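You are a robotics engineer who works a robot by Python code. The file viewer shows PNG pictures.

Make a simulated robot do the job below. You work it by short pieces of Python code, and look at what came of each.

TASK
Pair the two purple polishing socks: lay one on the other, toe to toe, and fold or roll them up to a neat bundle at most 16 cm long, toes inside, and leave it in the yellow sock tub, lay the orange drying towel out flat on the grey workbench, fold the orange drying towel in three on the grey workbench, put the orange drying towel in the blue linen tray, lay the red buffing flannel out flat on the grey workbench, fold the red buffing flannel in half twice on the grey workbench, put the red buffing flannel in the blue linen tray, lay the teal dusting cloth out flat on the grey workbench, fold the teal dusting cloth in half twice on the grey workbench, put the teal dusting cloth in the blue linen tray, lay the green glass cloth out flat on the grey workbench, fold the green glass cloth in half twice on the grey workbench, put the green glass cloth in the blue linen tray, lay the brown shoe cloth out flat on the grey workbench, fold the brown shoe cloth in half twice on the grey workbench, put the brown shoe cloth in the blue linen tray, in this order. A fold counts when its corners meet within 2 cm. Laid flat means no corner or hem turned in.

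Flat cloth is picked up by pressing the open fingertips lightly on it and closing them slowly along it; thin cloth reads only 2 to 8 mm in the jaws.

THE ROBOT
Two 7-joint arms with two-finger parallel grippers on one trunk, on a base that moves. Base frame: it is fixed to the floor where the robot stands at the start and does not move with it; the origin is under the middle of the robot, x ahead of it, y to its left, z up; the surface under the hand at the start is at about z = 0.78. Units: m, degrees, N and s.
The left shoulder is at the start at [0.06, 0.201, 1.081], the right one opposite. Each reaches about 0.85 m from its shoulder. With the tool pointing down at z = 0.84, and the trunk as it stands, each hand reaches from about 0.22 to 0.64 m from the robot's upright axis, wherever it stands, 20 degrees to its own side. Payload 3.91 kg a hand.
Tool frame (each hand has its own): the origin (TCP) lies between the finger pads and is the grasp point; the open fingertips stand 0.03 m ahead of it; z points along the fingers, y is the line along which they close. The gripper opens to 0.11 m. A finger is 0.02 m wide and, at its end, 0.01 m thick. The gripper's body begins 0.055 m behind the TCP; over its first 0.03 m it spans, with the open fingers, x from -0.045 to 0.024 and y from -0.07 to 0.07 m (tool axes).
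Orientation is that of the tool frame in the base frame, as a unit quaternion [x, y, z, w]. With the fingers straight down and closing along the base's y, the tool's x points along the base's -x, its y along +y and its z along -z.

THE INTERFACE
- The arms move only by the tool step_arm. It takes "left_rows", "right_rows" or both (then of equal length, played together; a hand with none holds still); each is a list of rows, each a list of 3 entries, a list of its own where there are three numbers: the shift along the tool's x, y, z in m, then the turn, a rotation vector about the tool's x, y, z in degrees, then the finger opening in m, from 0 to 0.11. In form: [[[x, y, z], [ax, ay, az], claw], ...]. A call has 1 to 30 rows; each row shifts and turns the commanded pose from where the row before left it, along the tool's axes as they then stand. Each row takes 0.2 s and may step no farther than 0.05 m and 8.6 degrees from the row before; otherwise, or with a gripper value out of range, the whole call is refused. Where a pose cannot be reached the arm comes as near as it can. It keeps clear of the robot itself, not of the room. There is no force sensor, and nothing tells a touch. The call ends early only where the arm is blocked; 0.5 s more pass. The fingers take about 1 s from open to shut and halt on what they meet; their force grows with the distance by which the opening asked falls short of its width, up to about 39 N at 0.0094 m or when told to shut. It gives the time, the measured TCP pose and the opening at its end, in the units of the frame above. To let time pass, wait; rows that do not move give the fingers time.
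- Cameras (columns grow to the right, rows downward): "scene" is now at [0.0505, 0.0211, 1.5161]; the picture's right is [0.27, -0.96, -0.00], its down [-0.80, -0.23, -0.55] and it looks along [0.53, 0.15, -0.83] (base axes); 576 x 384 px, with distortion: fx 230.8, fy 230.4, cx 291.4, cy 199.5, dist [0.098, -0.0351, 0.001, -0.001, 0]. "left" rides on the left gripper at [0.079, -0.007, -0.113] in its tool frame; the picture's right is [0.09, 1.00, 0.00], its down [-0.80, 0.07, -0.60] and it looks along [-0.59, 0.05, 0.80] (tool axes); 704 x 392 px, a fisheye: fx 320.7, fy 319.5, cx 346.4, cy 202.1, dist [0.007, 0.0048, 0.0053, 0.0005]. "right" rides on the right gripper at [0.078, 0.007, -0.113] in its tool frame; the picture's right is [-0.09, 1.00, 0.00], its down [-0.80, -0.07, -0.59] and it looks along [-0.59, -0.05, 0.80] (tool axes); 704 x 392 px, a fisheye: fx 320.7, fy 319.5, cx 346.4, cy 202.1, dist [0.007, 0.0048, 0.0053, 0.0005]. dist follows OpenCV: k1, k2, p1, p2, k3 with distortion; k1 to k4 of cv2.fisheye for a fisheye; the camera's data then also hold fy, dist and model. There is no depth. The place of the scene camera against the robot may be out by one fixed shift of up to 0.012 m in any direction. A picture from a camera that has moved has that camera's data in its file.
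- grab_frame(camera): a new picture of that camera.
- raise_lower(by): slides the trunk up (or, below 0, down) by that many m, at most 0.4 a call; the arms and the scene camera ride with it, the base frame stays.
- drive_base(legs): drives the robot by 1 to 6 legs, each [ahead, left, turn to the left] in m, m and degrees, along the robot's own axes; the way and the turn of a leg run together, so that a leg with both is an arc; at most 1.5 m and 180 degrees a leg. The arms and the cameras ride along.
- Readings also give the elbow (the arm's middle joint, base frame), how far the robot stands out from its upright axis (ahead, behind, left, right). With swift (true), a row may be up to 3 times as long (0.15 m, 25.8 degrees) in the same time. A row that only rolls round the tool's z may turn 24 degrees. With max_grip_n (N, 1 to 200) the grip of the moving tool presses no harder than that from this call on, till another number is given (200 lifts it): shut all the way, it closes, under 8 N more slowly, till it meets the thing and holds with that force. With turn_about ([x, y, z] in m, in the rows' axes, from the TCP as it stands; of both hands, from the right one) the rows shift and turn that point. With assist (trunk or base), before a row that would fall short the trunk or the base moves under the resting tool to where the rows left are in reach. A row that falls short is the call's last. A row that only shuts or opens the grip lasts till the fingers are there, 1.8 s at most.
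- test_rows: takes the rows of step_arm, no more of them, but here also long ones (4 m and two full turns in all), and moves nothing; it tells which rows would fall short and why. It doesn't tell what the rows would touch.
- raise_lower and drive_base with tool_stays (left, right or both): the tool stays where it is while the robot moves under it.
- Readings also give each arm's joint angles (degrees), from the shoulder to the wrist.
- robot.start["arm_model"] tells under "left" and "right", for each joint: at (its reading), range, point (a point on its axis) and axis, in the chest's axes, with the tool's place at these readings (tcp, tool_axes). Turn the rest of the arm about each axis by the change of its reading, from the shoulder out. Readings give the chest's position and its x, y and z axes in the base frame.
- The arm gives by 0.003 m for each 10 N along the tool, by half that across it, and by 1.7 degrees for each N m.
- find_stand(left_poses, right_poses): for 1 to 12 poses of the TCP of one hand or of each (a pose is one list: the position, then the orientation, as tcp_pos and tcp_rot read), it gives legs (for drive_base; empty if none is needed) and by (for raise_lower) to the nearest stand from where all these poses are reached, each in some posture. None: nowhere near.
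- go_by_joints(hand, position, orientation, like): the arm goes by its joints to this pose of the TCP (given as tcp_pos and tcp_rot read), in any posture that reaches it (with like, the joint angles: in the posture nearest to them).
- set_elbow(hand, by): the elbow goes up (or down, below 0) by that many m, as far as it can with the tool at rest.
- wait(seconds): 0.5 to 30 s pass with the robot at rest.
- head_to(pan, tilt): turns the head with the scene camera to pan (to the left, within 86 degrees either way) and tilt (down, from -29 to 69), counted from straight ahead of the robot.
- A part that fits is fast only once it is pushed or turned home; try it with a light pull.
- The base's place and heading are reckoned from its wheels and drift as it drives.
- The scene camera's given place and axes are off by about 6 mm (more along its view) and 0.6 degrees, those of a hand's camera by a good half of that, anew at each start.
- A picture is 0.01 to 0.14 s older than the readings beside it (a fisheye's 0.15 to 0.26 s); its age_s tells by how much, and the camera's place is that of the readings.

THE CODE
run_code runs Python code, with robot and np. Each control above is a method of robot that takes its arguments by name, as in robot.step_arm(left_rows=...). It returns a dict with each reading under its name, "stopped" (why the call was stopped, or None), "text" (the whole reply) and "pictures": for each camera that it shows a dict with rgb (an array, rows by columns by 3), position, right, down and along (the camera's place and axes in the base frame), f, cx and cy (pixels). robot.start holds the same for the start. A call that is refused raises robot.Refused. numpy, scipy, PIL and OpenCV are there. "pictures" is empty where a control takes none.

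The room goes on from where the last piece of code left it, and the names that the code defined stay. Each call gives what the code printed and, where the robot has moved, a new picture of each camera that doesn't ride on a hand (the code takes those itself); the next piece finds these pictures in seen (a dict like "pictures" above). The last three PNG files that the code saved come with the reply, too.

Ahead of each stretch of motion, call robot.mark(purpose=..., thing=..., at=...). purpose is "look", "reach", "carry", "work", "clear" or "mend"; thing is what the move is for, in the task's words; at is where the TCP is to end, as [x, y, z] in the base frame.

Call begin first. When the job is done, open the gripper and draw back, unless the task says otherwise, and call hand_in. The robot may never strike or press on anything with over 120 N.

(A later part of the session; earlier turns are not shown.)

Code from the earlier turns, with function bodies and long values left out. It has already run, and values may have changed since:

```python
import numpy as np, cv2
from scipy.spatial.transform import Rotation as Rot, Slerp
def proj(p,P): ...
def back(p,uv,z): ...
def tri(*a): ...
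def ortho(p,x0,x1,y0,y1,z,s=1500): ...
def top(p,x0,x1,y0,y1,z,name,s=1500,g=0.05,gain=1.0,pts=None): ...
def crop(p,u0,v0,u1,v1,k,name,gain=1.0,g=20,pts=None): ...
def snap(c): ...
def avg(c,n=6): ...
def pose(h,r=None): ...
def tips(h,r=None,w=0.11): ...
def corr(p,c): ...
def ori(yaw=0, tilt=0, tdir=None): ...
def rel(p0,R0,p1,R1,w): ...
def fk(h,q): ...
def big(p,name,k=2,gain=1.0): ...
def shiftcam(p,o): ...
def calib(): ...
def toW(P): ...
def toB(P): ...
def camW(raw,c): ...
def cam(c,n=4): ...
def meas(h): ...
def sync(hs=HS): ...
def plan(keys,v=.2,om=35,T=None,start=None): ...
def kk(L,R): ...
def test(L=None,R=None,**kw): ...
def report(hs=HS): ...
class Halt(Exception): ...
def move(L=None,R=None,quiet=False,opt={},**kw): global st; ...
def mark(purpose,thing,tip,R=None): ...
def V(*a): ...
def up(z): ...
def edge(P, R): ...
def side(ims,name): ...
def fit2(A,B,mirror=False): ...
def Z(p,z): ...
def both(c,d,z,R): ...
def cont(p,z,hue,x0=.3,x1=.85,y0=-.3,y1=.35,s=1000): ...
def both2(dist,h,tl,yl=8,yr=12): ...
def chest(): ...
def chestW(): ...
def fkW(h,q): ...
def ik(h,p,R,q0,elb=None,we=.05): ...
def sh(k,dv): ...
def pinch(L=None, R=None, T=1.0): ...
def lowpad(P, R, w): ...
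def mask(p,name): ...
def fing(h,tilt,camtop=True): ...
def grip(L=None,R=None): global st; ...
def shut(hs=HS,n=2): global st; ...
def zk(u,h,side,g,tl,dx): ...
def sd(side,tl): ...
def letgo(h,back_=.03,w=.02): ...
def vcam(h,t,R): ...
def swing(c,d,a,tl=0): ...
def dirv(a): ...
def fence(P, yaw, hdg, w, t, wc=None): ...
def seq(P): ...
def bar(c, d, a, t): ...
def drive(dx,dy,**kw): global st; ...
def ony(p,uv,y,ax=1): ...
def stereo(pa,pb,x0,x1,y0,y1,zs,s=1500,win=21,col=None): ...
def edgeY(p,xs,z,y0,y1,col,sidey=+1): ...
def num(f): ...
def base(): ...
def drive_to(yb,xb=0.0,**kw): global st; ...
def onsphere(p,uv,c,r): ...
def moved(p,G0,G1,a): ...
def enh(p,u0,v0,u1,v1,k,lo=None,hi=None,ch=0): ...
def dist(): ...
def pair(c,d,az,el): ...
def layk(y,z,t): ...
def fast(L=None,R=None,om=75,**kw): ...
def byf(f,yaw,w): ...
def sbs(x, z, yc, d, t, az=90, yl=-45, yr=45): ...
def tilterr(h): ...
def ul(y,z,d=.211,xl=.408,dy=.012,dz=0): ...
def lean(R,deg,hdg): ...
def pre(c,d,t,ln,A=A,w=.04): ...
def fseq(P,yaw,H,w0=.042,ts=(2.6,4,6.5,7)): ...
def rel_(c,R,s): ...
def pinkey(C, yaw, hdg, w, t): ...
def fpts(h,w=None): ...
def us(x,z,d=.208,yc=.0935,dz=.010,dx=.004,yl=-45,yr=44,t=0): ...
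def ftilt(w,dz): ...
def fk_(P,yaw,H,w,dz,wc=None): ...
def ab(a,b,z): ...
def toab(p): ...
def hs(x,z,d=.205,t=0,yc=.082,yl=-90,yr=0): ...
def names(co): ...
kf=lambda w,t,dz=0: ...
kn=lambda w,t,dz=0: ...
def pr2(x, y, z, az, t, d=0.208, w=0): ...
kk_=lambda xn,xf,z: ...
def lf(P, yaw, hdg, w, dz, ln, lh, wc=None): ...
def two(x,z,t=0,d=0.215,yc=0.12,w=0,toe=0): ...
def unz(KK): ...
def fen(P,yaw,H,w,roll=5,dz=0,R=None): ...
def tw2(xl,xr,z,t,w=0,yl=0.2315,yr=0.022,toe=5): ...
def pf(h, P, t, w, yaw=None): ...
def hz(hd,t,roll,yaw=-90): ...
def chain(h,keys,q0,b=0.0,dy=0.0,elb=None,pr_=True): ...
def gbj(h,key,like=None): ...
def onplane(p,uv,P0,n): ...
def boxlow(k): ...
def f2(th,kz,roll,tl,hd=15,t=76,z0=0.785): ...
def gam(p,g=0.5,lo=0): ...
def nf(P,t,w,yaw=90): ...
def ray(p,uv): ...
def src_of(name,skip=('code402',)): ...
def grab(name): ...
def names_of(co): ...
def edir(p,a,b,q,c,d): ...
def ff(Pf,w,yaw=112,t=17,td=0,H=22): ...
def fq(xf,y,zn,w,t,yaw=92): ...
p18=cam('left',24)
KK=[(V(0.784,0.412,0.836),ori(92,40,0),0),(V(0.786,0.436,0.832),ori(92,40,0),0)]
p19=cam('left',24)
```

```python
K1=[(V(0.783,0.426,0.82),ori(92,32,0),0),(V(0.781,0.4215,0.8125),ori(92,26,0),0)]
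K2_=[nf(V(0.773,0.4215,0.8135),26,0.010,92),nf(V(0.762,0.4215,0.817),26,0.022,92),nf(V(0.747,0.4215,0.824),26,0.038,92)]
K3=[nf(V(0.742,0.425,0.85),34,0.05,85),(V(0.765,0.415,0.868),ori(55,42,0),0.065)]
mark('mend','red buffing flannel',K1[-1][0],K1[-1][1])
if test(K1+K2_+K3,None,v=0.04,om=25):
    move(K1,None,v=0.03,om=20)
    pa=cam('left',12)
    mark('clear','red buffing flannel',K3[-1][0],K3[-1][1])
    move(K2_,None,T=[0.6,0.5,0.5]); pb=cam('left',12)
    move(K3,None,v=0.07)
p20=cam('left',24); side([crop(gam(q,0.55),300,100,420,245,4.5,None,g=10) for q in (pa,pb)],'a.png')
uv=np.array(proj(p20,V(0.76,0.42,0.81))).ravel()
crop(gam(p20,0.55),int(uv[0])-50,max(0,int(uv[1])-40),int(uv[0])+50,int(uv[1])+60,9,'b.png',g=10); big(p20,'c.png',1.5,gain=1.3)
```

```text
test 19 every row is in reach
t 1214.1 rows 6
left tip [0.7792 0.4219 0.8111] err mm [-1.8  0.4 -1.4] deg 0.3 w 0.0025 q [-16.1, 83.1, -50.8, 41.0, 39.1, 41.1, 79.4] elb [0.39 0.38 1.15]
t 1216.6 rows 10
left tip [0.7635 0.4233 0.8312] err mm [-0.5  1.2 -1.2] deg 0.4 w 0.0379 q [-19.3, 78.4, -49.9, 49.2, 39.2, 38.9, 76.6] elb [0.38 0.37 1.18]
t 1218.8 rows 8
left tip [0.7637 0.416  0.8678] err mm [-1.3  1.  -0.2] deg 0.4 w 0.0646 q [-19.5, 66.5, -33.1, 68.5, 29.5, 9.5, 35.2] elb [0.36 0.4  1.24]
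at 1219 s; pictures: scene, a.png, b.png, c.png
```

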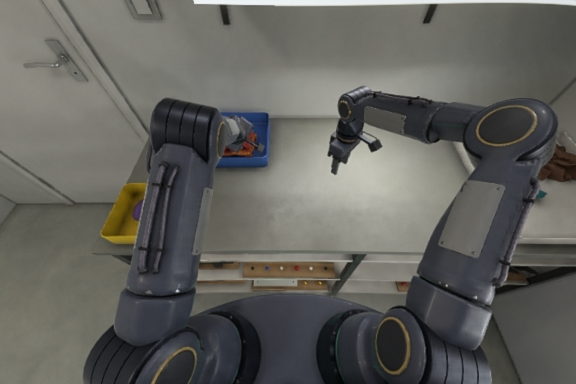

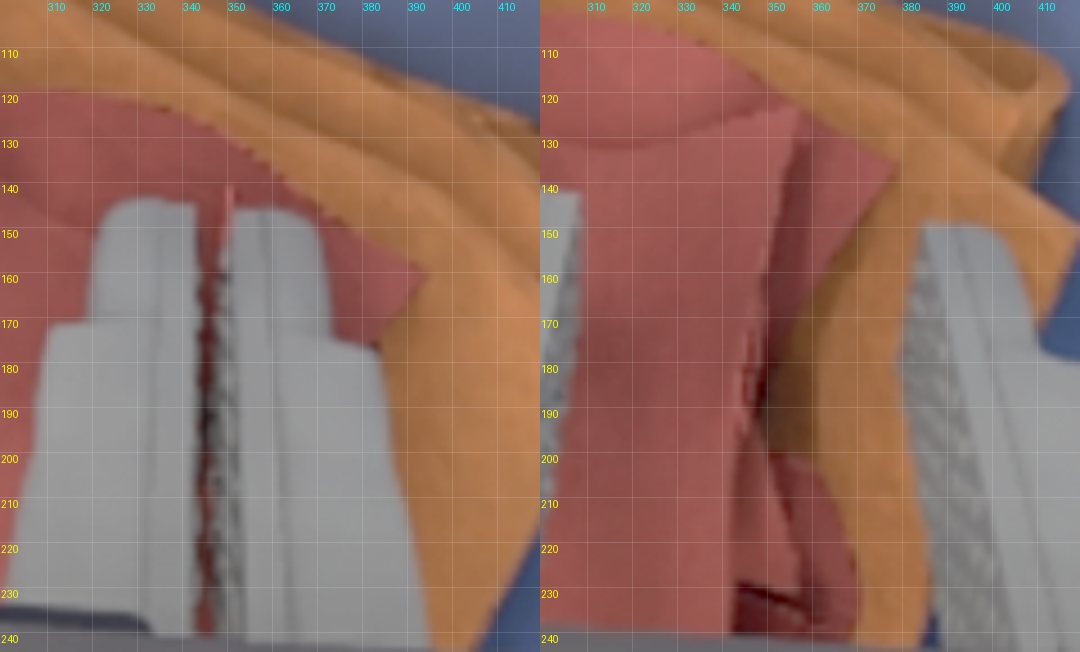

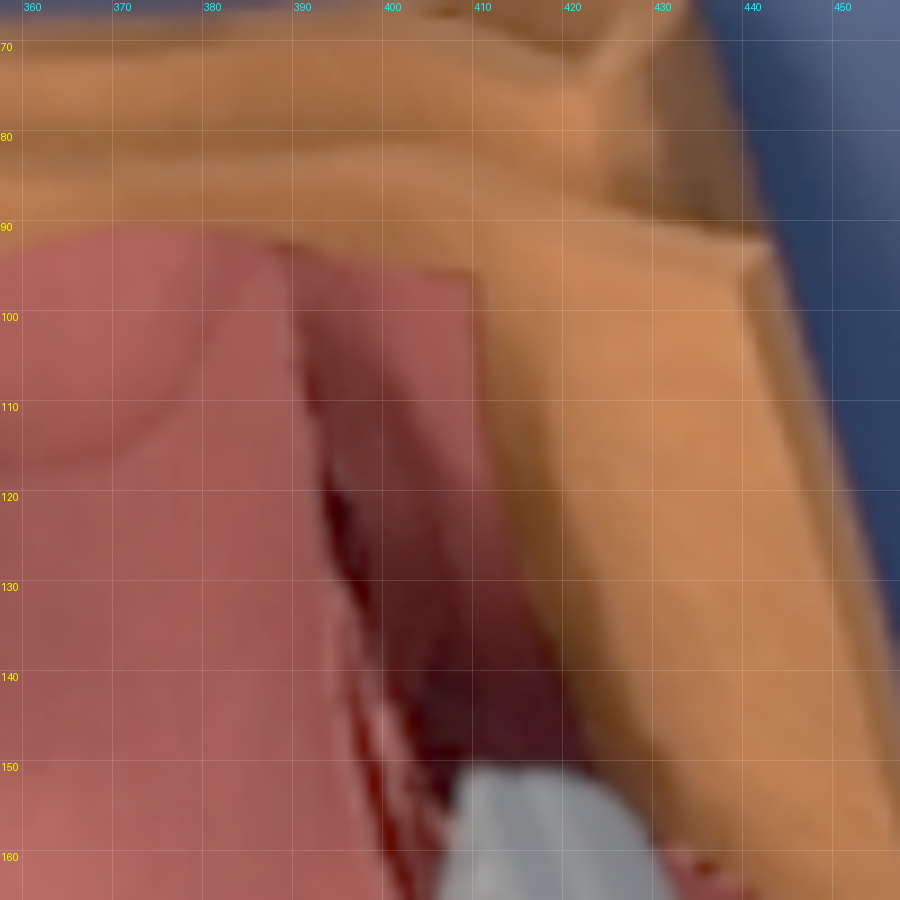

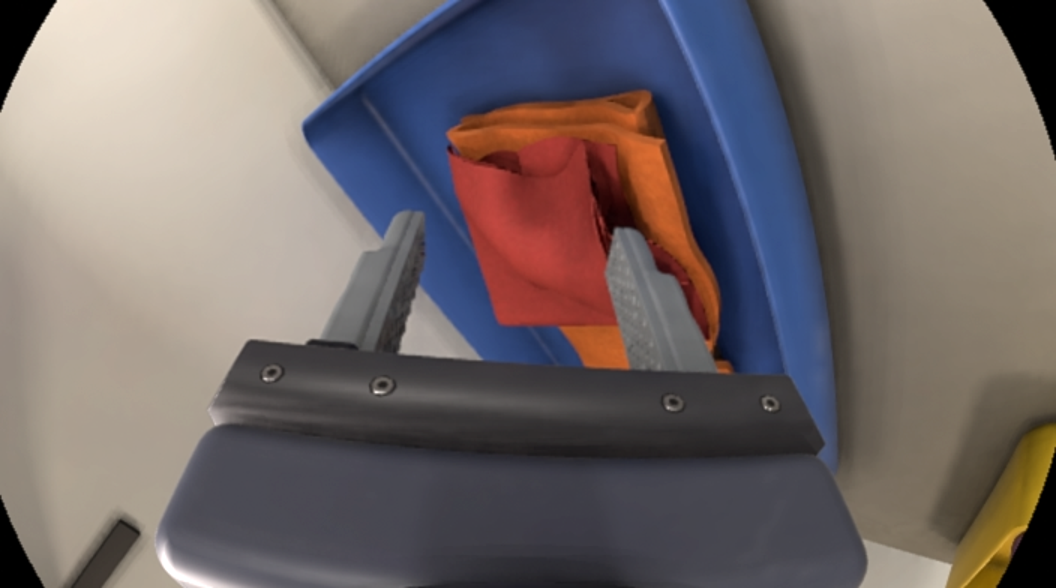

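```python
print('BL',tri((pb,(357,123)),(p20,(388,93))))
print('BR',tri((pb,(379,136)),(p20,(410,96))))
crop(gam(pb,0.5),325,105,395,245,7,'a.png',g=10)
a=top(gam(pb,0.6),0.74,0.89,0.39,0.53,0.81,None,s=4000,g=0.02); b=top(gam(p20,0.6),0.74,0.89,0.39,0.53,0.81,None,s=4000,g=0.02)
side([a,b],'b.png')
crop(gam(p20,0.5),290,75,420,175,9,'c.png',g=10)
```

```text
BL (array([0.7687, 0.409 , 0.8116]), [0.0014, 0.0014])
BR (array([0.7554, 0.4141, 0.8095]), [0.001, 0.001])
at 1219 s; pictures: a.png, b.png, c.png
```

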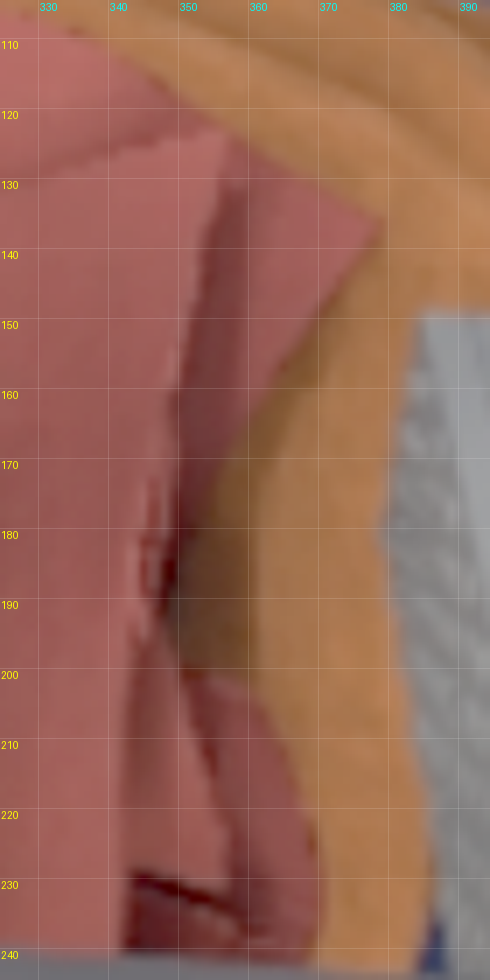

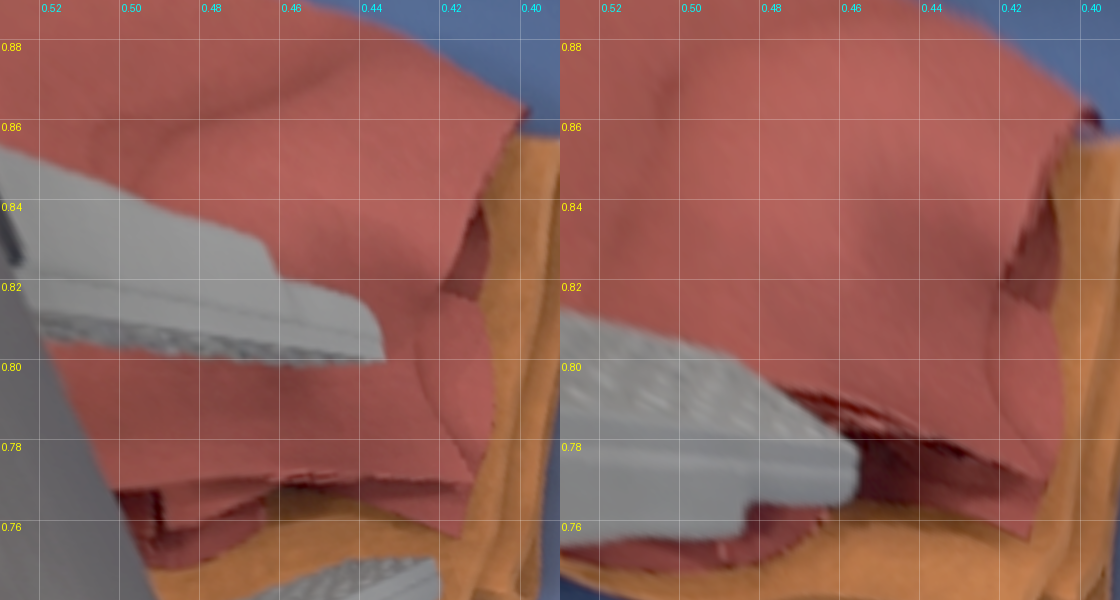

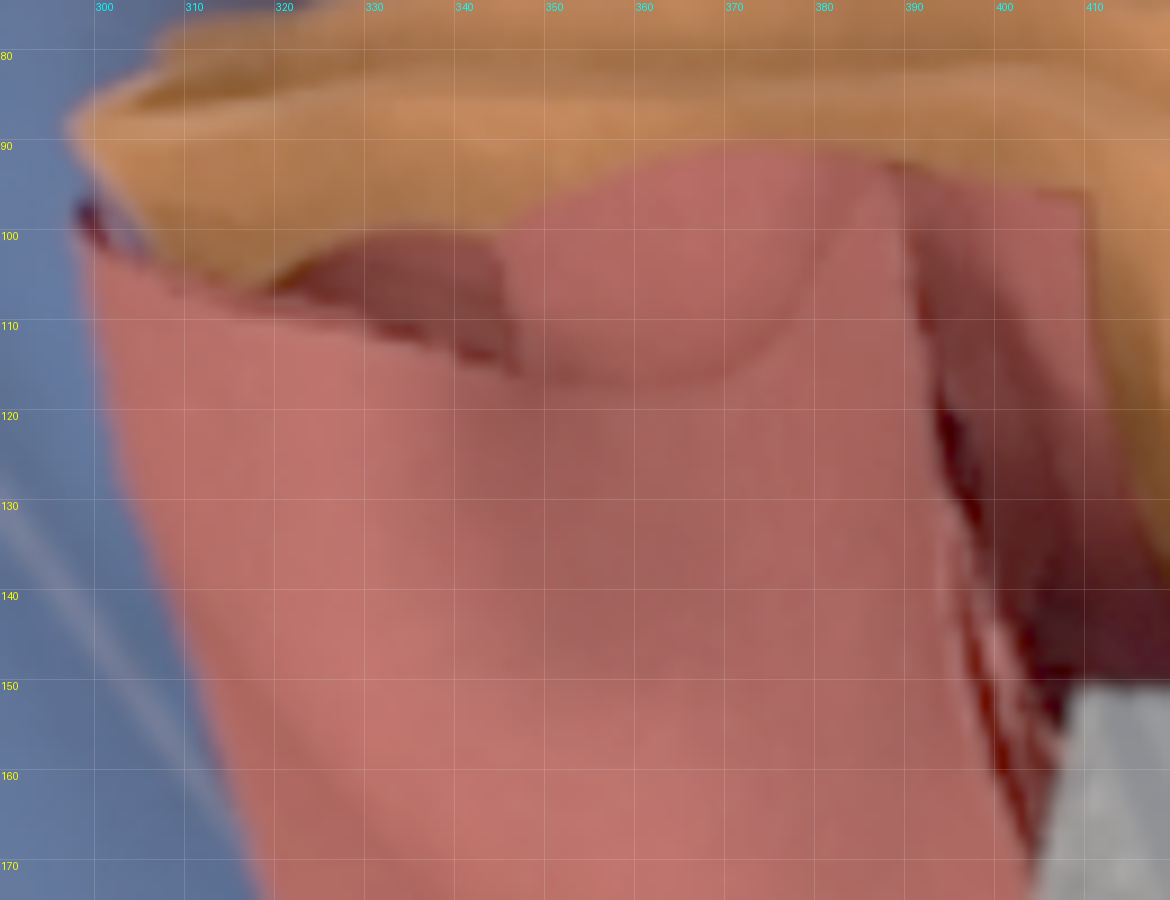

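```python
KK=[(V(0.762,0.44,0.868),ori(70,54,0),0.03),(V(0.762,0.47,0.856),ori(80,66,0),0.01)]
print([boxlow(k) for k in KK],[ (k[0]+k[1].apply([0.079,-0.007,-0.143])).round(3) for k in KK])
mark('look','red buffing flannel',KK[-1][0],KK[-1][1])
if test(KK,None,v=0.07): move(KK,None,v=0.07)
p21=cam('left',30)
uv=np.array(proj(p21,V(0.765,0.425,0.812))).ravel(); print(uv,p21['position'])
crop(gam(p21,0.45),int(uv[0])-40,max(0,int(uv[1])-35),int(uv[0])+35,int(uv[1])+65,11,'b.png',g=10); big(p21,'c.png',1.5,gain=1.3)
```

```text
[(None, np.float64(0.858)), (None, np.float64(0.824))] [array([0.634, 0.363, 0.936]), array([0.629, 0.391, 0.908])]
test 7 every row is in reach
t 1220.6 rows 7
left tip [0.7614 0.4733 0.855 ] err mm [-0.6  3.3 -1. ] deg 0.5 w 0.0093 q [15.3, 65.1, 11.9, 81.3, 4.4, -33.6, 43.5] elb [0.36 0.57 1.19]
[411.6919  58.2118] [0.6245 0.3913 0.9095]
at 1221 s; pictures: scene, b.png, c.png
```

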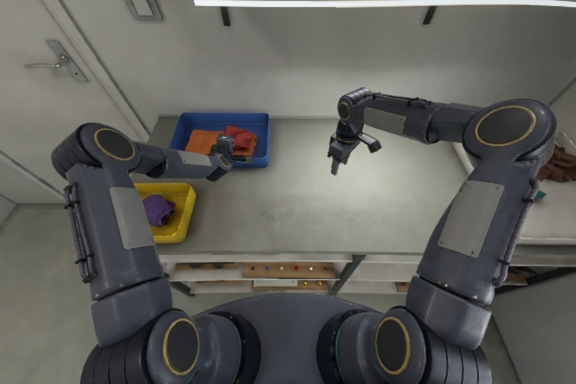

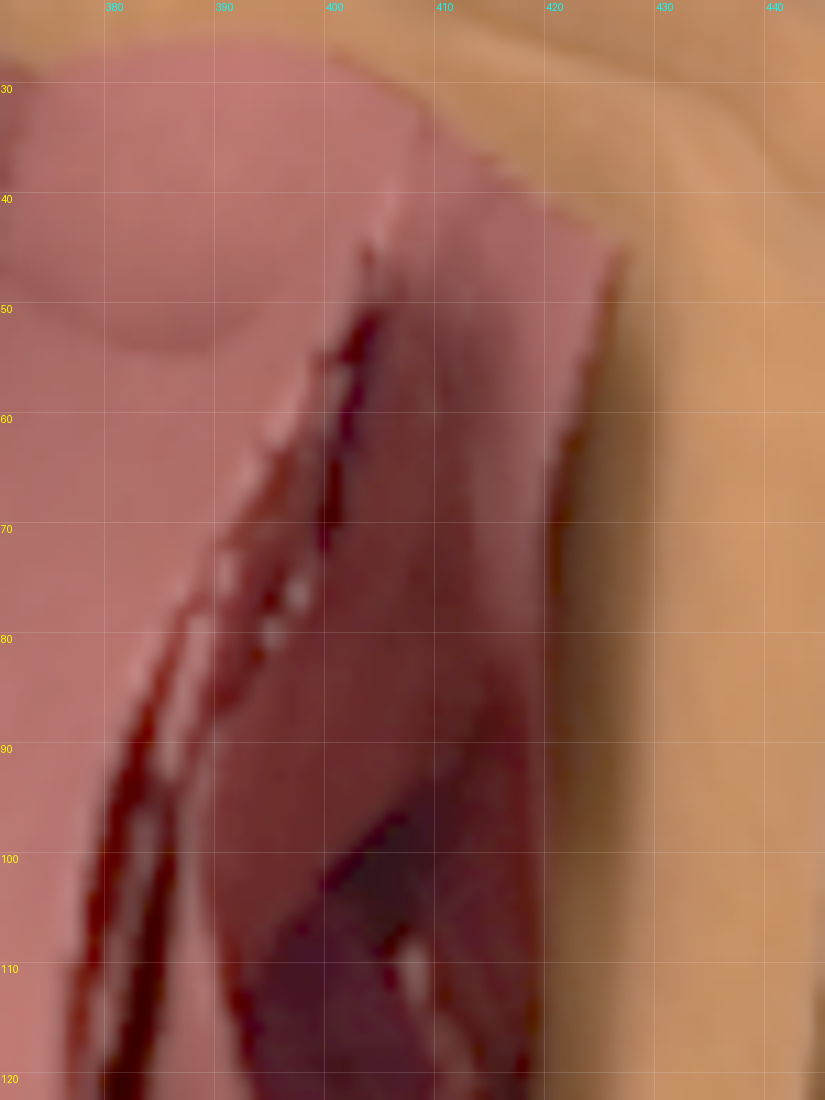

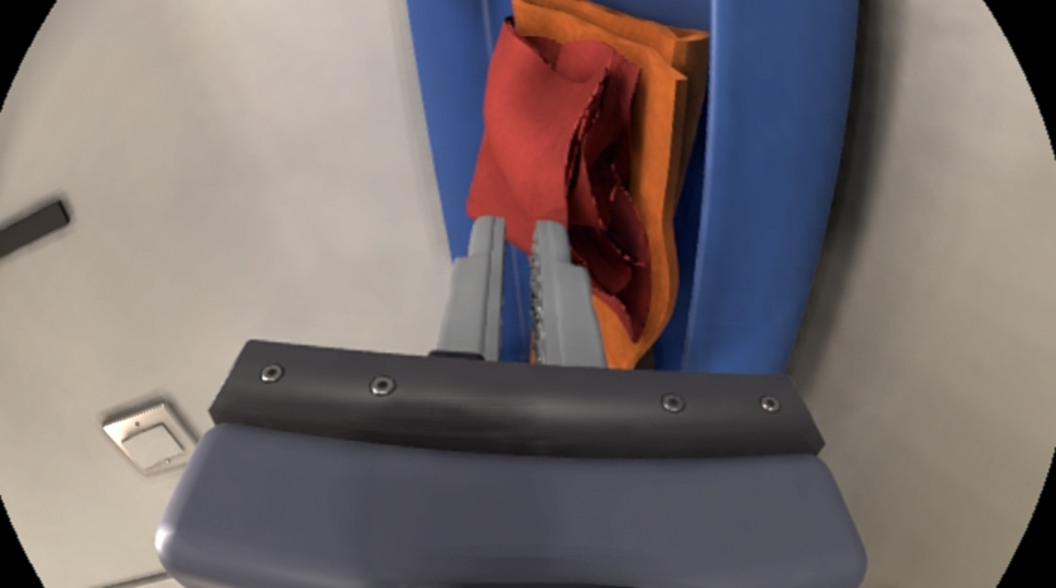

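```python
def curve3(p,A,q,B):
    A=np.array(A,float); B=np.array(B,float)
    tb=np.linspace(0,len(B)-1,200); Bi=np.c_[np.interp(tb,range(len(B)),B[:,0]),np.interp(tb,range(len(B)),B[:,1])]
    for a_ in A:
        rs=[tri((p,tuple(a_)),(q,tuple(b_))) for b_ in Bi]; i=int(np.argmin([r[1][0] for r in rs])); print(a_,rs[i][0].round(4),rs[i][1])
print(pb['position'])
print('BL edge'); curve3(p21,[(408,34),(403,47),(396,62),(389,74),(382,88),(377,110)],pb,[(357,123),(353,140),(349,160),(346,173),(343.5,185),(342,200),(341,230)])
print('TR edge'); curve3(p21,[(404,52),(400,70),(395,80),(389,92),(389,105),(392,120)],pb,[(353,140),(350,160),(349,175),(347,190),(349,200),(356,218),(357,232)])
print('BR edge'); curve3(p21,[(426,45),(423,58),(420,70),(419,85)],pb,[(379,136),(371,148),(361,163),(353,177),(349,190)])
crop(gam(p21,0.5),350,60,450,235,6,'b.png',g=10)
ps=cam('scene',16); crop(ps,180,105,280,170,11,'c.png',gain=1.5,g=10)
```

```text
[0.7092 0.3423 0.968 ]
BL edge
[408.  34.] [0.7691 0.4124 0.8111] [0.0, 0.0]
[403.  47.] [0.7683 0.4191 0.8151] [0.0, 0.0]
[396.  62.] [0.7666 0.4262 0.8207] [0.0001, 0.0001]
[389.  74.] [0.7649 0.4318 0.8263] [0.0, 0.0]
[382.  88.] [0.7634 0.4381 0.8316] [0.0, 0.0]
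[377. 110.] [0.7609 0.4484 0.8365] [0.0, 0.0]
TR edge
[404.  52.] [0.7687 0.4219 0.8143] [0.0001, 0.0001]
[400.  70.] [0.7672 0.4311 0.8181] [0.0, 0.0]
[395.  80.] [0.7647 0.4355 0.8229] [0.0, 0.0]
[389.  92.] [0.7624 0.4406 0.8282] [0.0, 0.0]
[389. 105.] [0.7606 0.447  0.8295] [0.0, 0.0]
[392. 120.] [0.7564 0.4538 0.8305] [0.0, 0.0]
BR edge
[426.  45.] [0.7561 0.4168 0.8093] [0.0, 0.0]
[423.  58.] [0.7589 0.4242 0.8092] [0.0, 0.0]
[420.  70.] [0.7616 0.4312 0.8092] [0.0, 0.0]
[419.  85.] [0.7652 0.4408 0.8073] [0.0, 0.0]
at 1221 s; pictures: b.png, c.png
```

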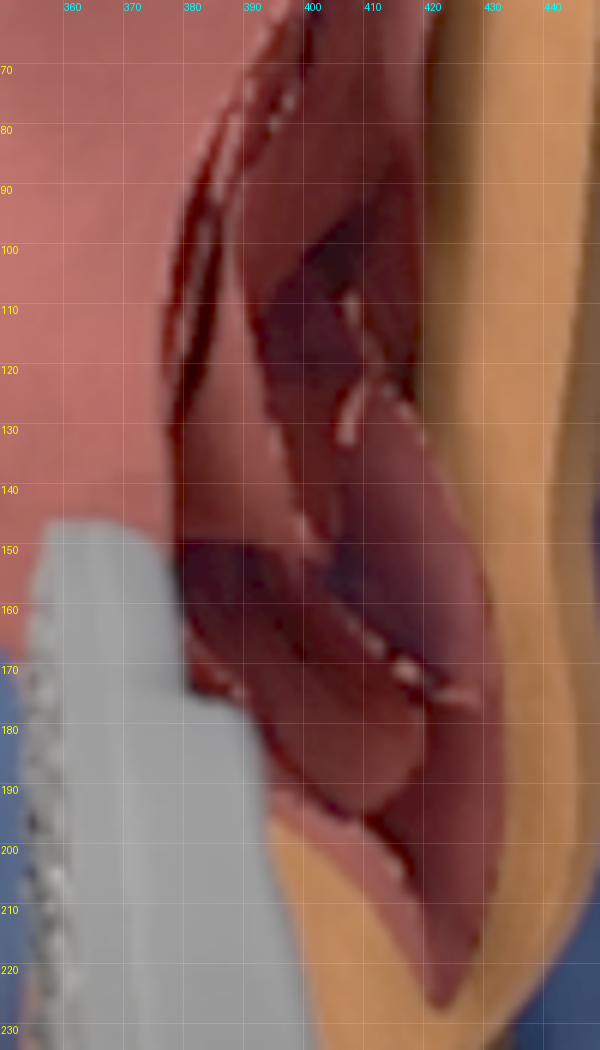

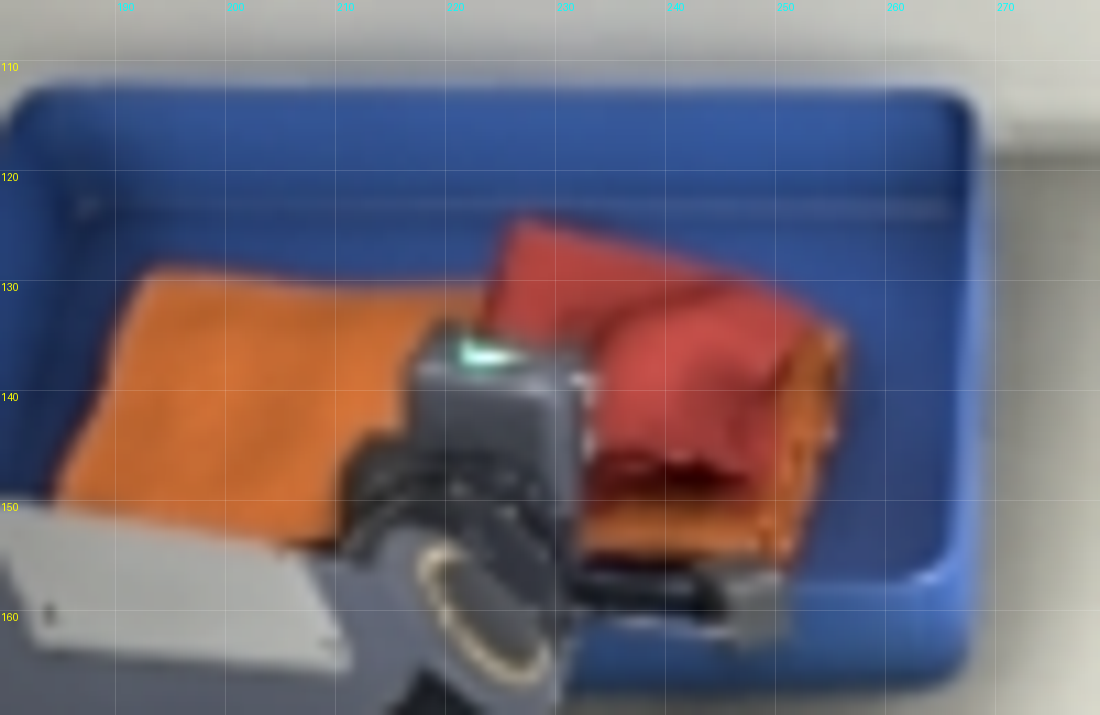

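```python
def span(Pa,Pb,t=20,td=0):
    # key with pad edges at Pa (tool -y side) and Pb (tool +y side); fingers leaning by t toward td
    Pa,Pb=np.array(Pa,float),np.array(Pb,float); y=Pb-Pa; w=np.linalg.norm(y); y/=w
    z=dirv(td)*np.sin(np.radians(t))+V(0,0,-np.cos(np.radians(t))); z-=(z@y)*y; z/=np.linalg.norm(z)
    return ((Pa+Pb)/2,Rot.from_matrix(np.c_[np.cross(y,z),y,z]),w)
Pr=V(0.776,0.428,0.8045); Pl=V(0.762,0.470,0.808)
K1=[(V(0.762,0.455,0.875),ori(50,45,0),0.03),span(Pr+V(0,0,0.045),Pl+V(0,0,0.052),24),span(Pr+V(0,0,0.016),Pl+V(0,-0.002,0.028),21)]
K2_=[span(Pr+V(0,0,0.001),Pl+V(0,-0.001,0.013)),span(Pr,Pl)]
K3=[span(Pr,Pl+V(-0.001,0.012,0)),span(Pr,Pl+V(-0.002,0.025,0))]
mark('mend','red buffing flannel',K3[-1][0],K3[-1][1])
print([boxlow(k) for k in K1+K2_+K3])
if test(K1+K2_+K3,None,v=0.07):
    move(K1,None,v=0.08); pa=cam('left',16); crop(gam(pa,0.55),260,60,450,245,5,'a.png',g=10,pts=[Pr,Pl])
```

```text
[(None, np.float64(0.886)), (None, np.float64(0.904)), (None, np.float64(0.87)), (None, np.float64(0.856)), (None, np.float64(0.873)), (None, np.float64(0.874)), (None, np.float64(0.875))]
test 22 left hand would fall short: row 17 (row 17: joint 4 at its end (1 is at the shoulder); short by 0.007 m and 1.0 degrees; another posture of the arm reaches the last pose; with assist the robot looks for a place from which the rows are in reach)
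at 1221 s; pictures: scene
```

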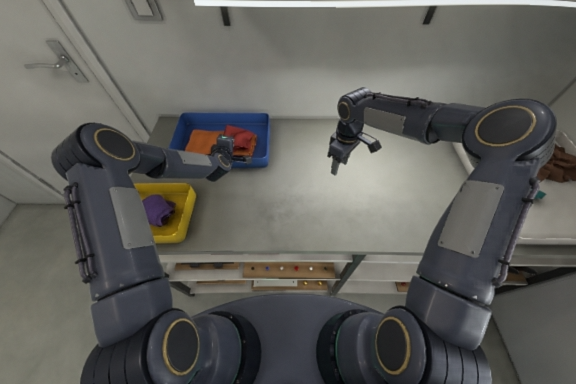

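```python
K1=[(V(0.762,0.455,0.875),ori(50,45,0),0.03),span(Pr+V(0,0,0.045),Pl+V(0,0,0.050),30),span(Pr+V(0,0,0.016),Pl+V(0,-0.001,0.026),29)]
K2_=[span(Pr+V(0,0,0.001),Pl+V(0,-0.001,0.011),27),span(Pr,Pl,23)]
K3=[span(Pr,Pl+V(-0.001,0.012,0),23),span(Pr,Pl+V(-0.002,0.025,0),23)]
mark('mend','red buffing flannel',K3[-1][0],K3[-1][1])
print([k[1].as_matrix()[:,2].round(2) for k in K1+K2_+K3])
if test(K1+K2_+K3,None,v=0.07):
    move(K1,None,v=0.08); pa=cam('left',16); crop(gam(pa,0.55),260,60,450,245,5,'a.png',g=10,pts=[Pr,Pl])
```

```text
[array([ 0.71,  0.  , -0.71]), array([ 0.42,  0.31, -0.85]), array([ 0.39,  0.41, -0.83]), array([ 0.36,  0.4 , -0.84]), array([ 0.34,  0.19, -0.92]), array([ 0.35,  0.16, -0.92]), array([ 0.36,  0.13, -0.92])]
test 21 every row is in reach
t 1224.4 rows 16
left tip [0.7691 0.4501 0.8265] err mm [ 0.1  1.6 -0.8] deg 0.2 w 0.0449 q [-21.1, 87.5, -53.2, 37.4, 4.5, 46.7, 29.3] elb [0.39 0.34 1.13]
at 1224 s; pictures: scene, a.png
```

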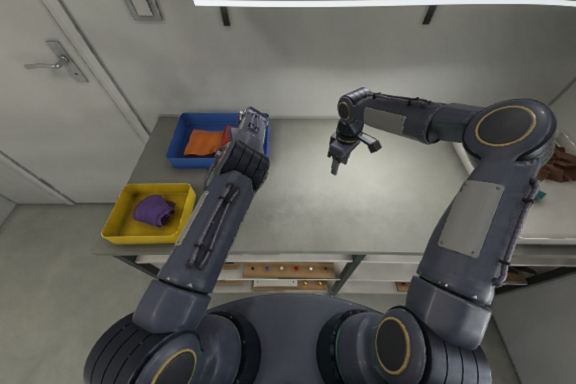

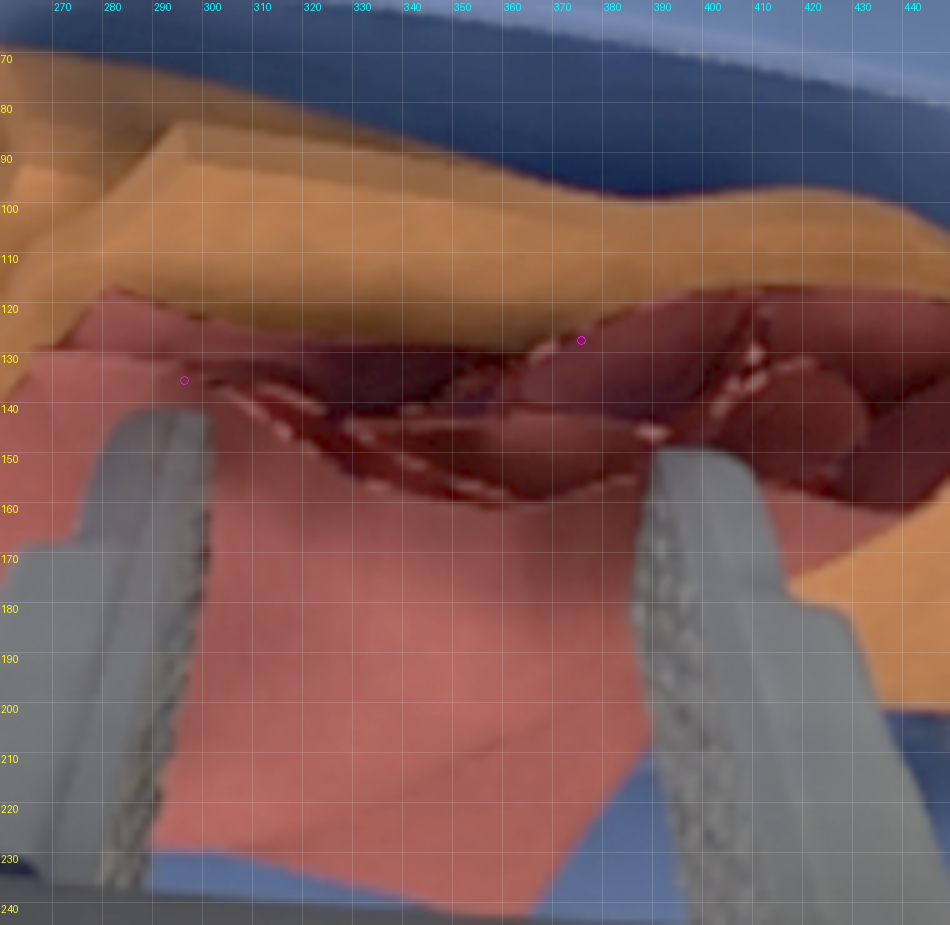

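```python
move(K2_,None,v=0.03,om=20); pa=cam('left',16)
move(K3,None,T=[0.6,0.6]); pb=cam('left',16)
crop(gam(pa,0.55),240,80,460,245,5,'a.png',g=10); crop(gam(pb,0.55),240,80,460,245,5,'b.png',g=10)
```

```text
t 1226.4 rows 8
left tip [0.7701 0.4501 0.8067] err mm [1.1 1.1 0.5] deg 0.3 w 0.0449 q [-12.9, 84.5, -42.8, 32.9, 11.2, 49.3, 21.1] elb [0.4  0.39 1.14]
t 1228.3 rows 8
left tip [0.7664 0.4618 0.8068] err mm [-1.6  0.3  0.6] deg 0.4 w 0.0688 q [-11.6, 81.5, -39.4, 37.8, 11.8, 44.8, 13.0] elb [0.39 0.4  1.15]
at 1228 s; pictures: scene, a.png, b.png
```

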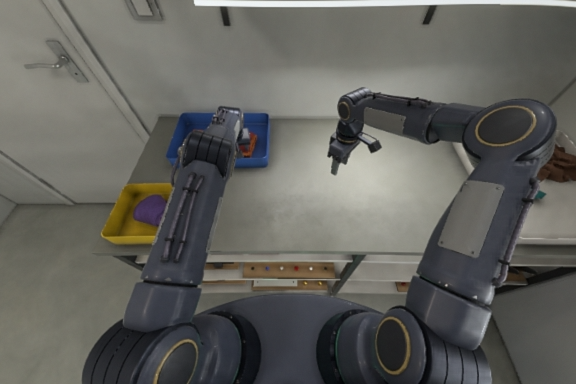

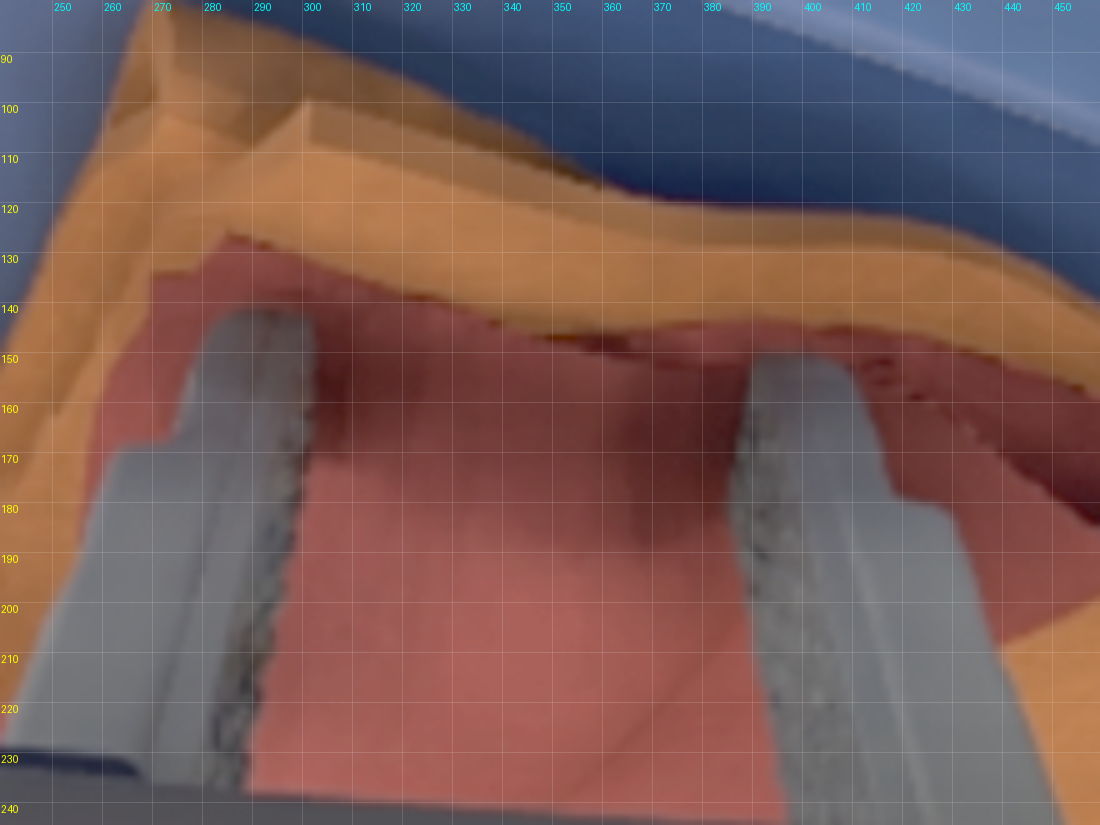

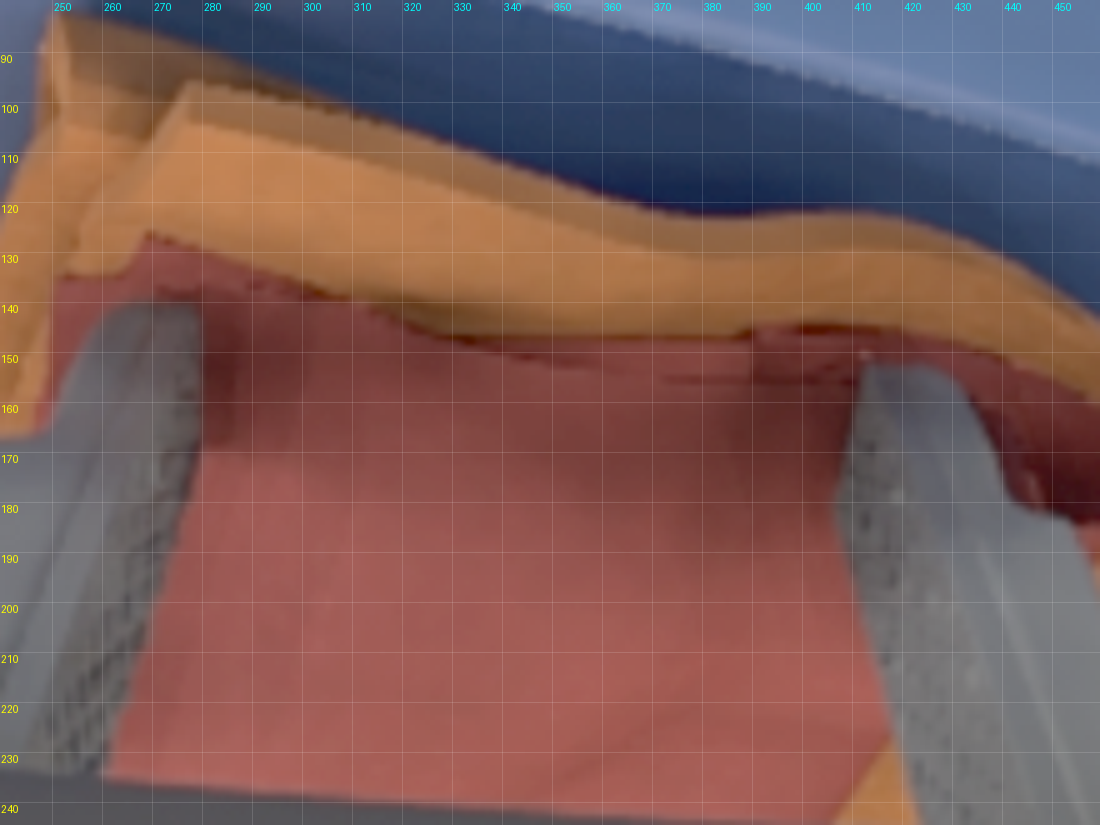

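```python
k=K3[-1]
KK=[(k[0]+V(-0.002,0,0.02),k[1],k[2]),(V(0.772,0.445,0.865),ori(20,42,0),0.09)]
mark('clear','red buffing flannel',KK[-1][0],KK[-1][1])
if test(KK,None,v=0.06): move(KK,None,v=0.06)
p22=cam('left',30)
uv=np.array(proj(p22,V(0.765,0.425,0.812))).ravel(); print(uv,p22['position'])
crop(gam(p22,0.5),int(uv[0])-40,max(0,int(uv[1])-35),int(uv[0])+70,int(uv[1])+55,10,'b.png',g=10); big(p22,'c.png',1.5,gain=1.3)
ps=cam('scene',16); crop(ps,170,105,280,170,10,'a.png',gain=1.5,g=10)
```

```text
test 7 every row is in reach
t 1230.2 rows 7
left tip [0.7714 0.4448 0.8641] err mm [-0.6 -0.2 -0.9] deg 0.3 w 0.0902 q [-12.8, 65.4, -26.8, 66.3, 17.5, 9.4, 5.8] elb [0.37 0.43 1.23]
[341.2039  62.4925] [0.6175 0.4113 0.9244]
at 1230 s; pictures: scene, b.png, c.png, a.png
```

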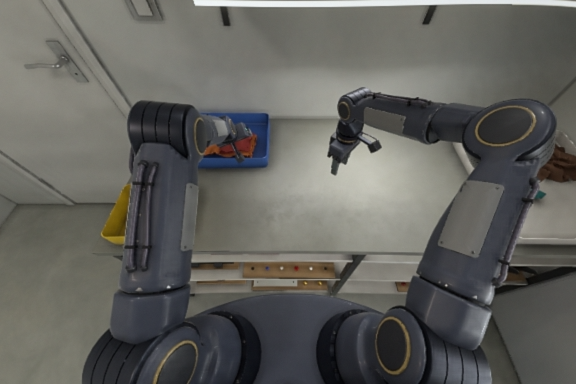

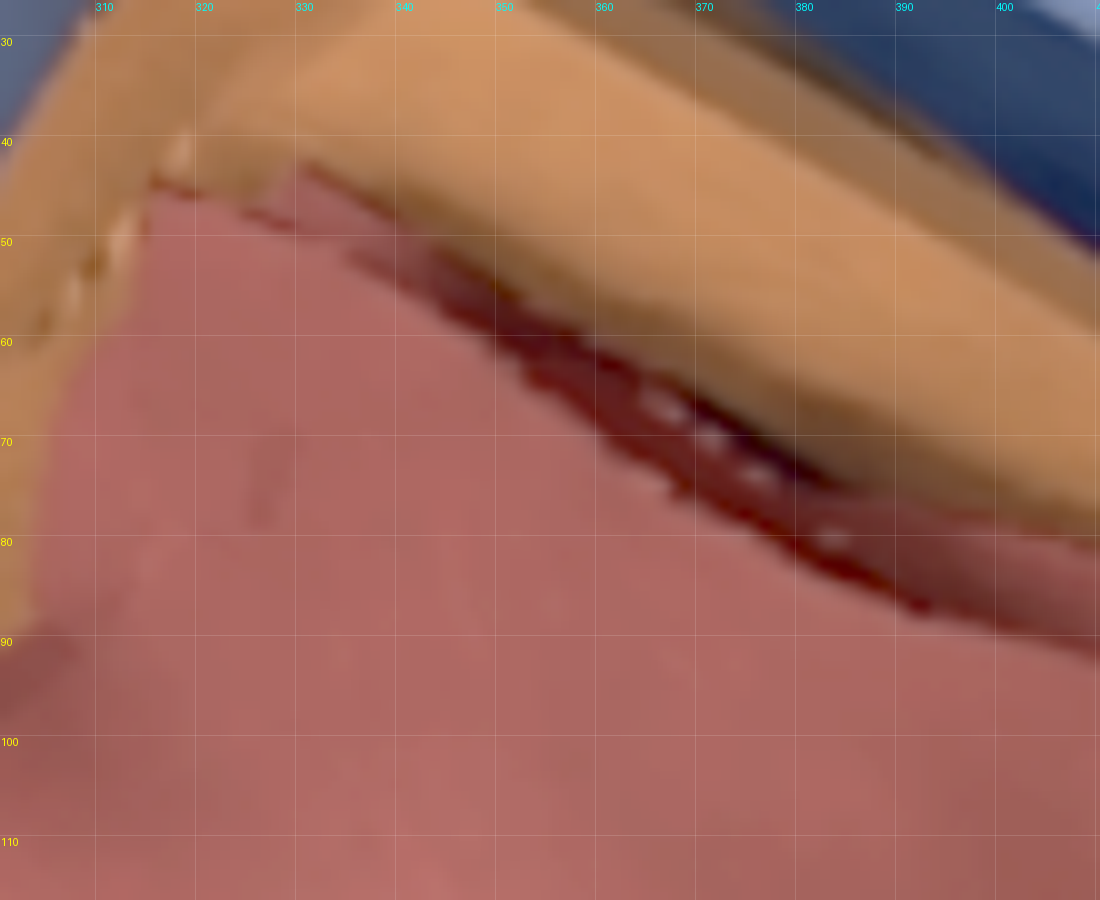

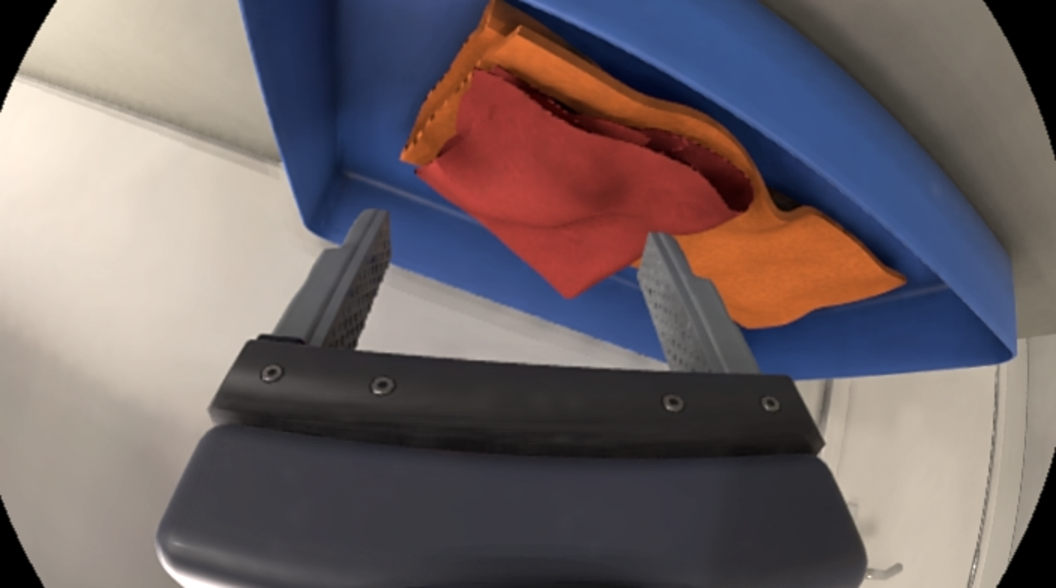

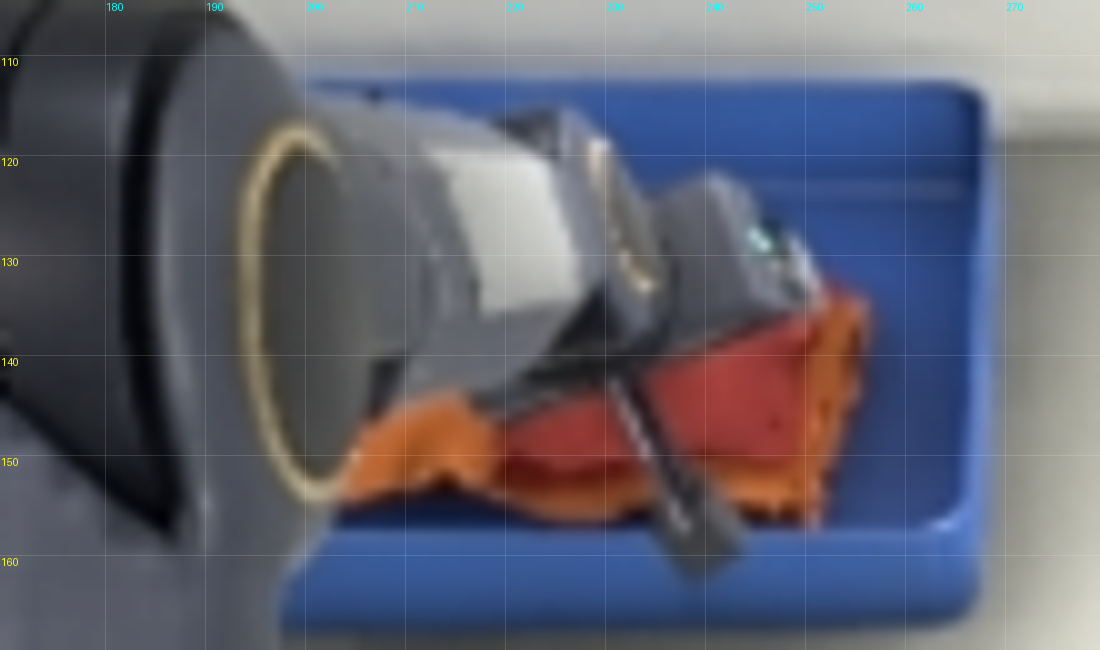

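```python
KK=[(V(0.80,0.50,0.93),ori(5,35,0),0.11),(V(0.82,0.54,0.955),ori(0,32,0),0.11)]
mark('look','orange drying towel',KK[-1][0],KK[-1][1])
if test(KK,None,v=0.1): move(KK,None,v=0.1)
p23=cam('left',20); big(p23,'c.png',1.6,gain=1.3)
top(gam(p23,0.7),0.70,0.95,0.34,0.72,0.805,'a.png',s=3000,g=0.02)
```

```text
test 9 every row is in reach
t 1233.2 rows 9
left tip [0.8193 0.5397 0.9565] err mm [-0.7 -0.3  1.5] deg 0.2 w 0.1081 q [0.2, 69.7, -24.6, 24.8, 9.3, 52.4, -11.5] elb [0.38 0.49 1.19]
at 1233 s; pictures: scene, c.png, a.png
```

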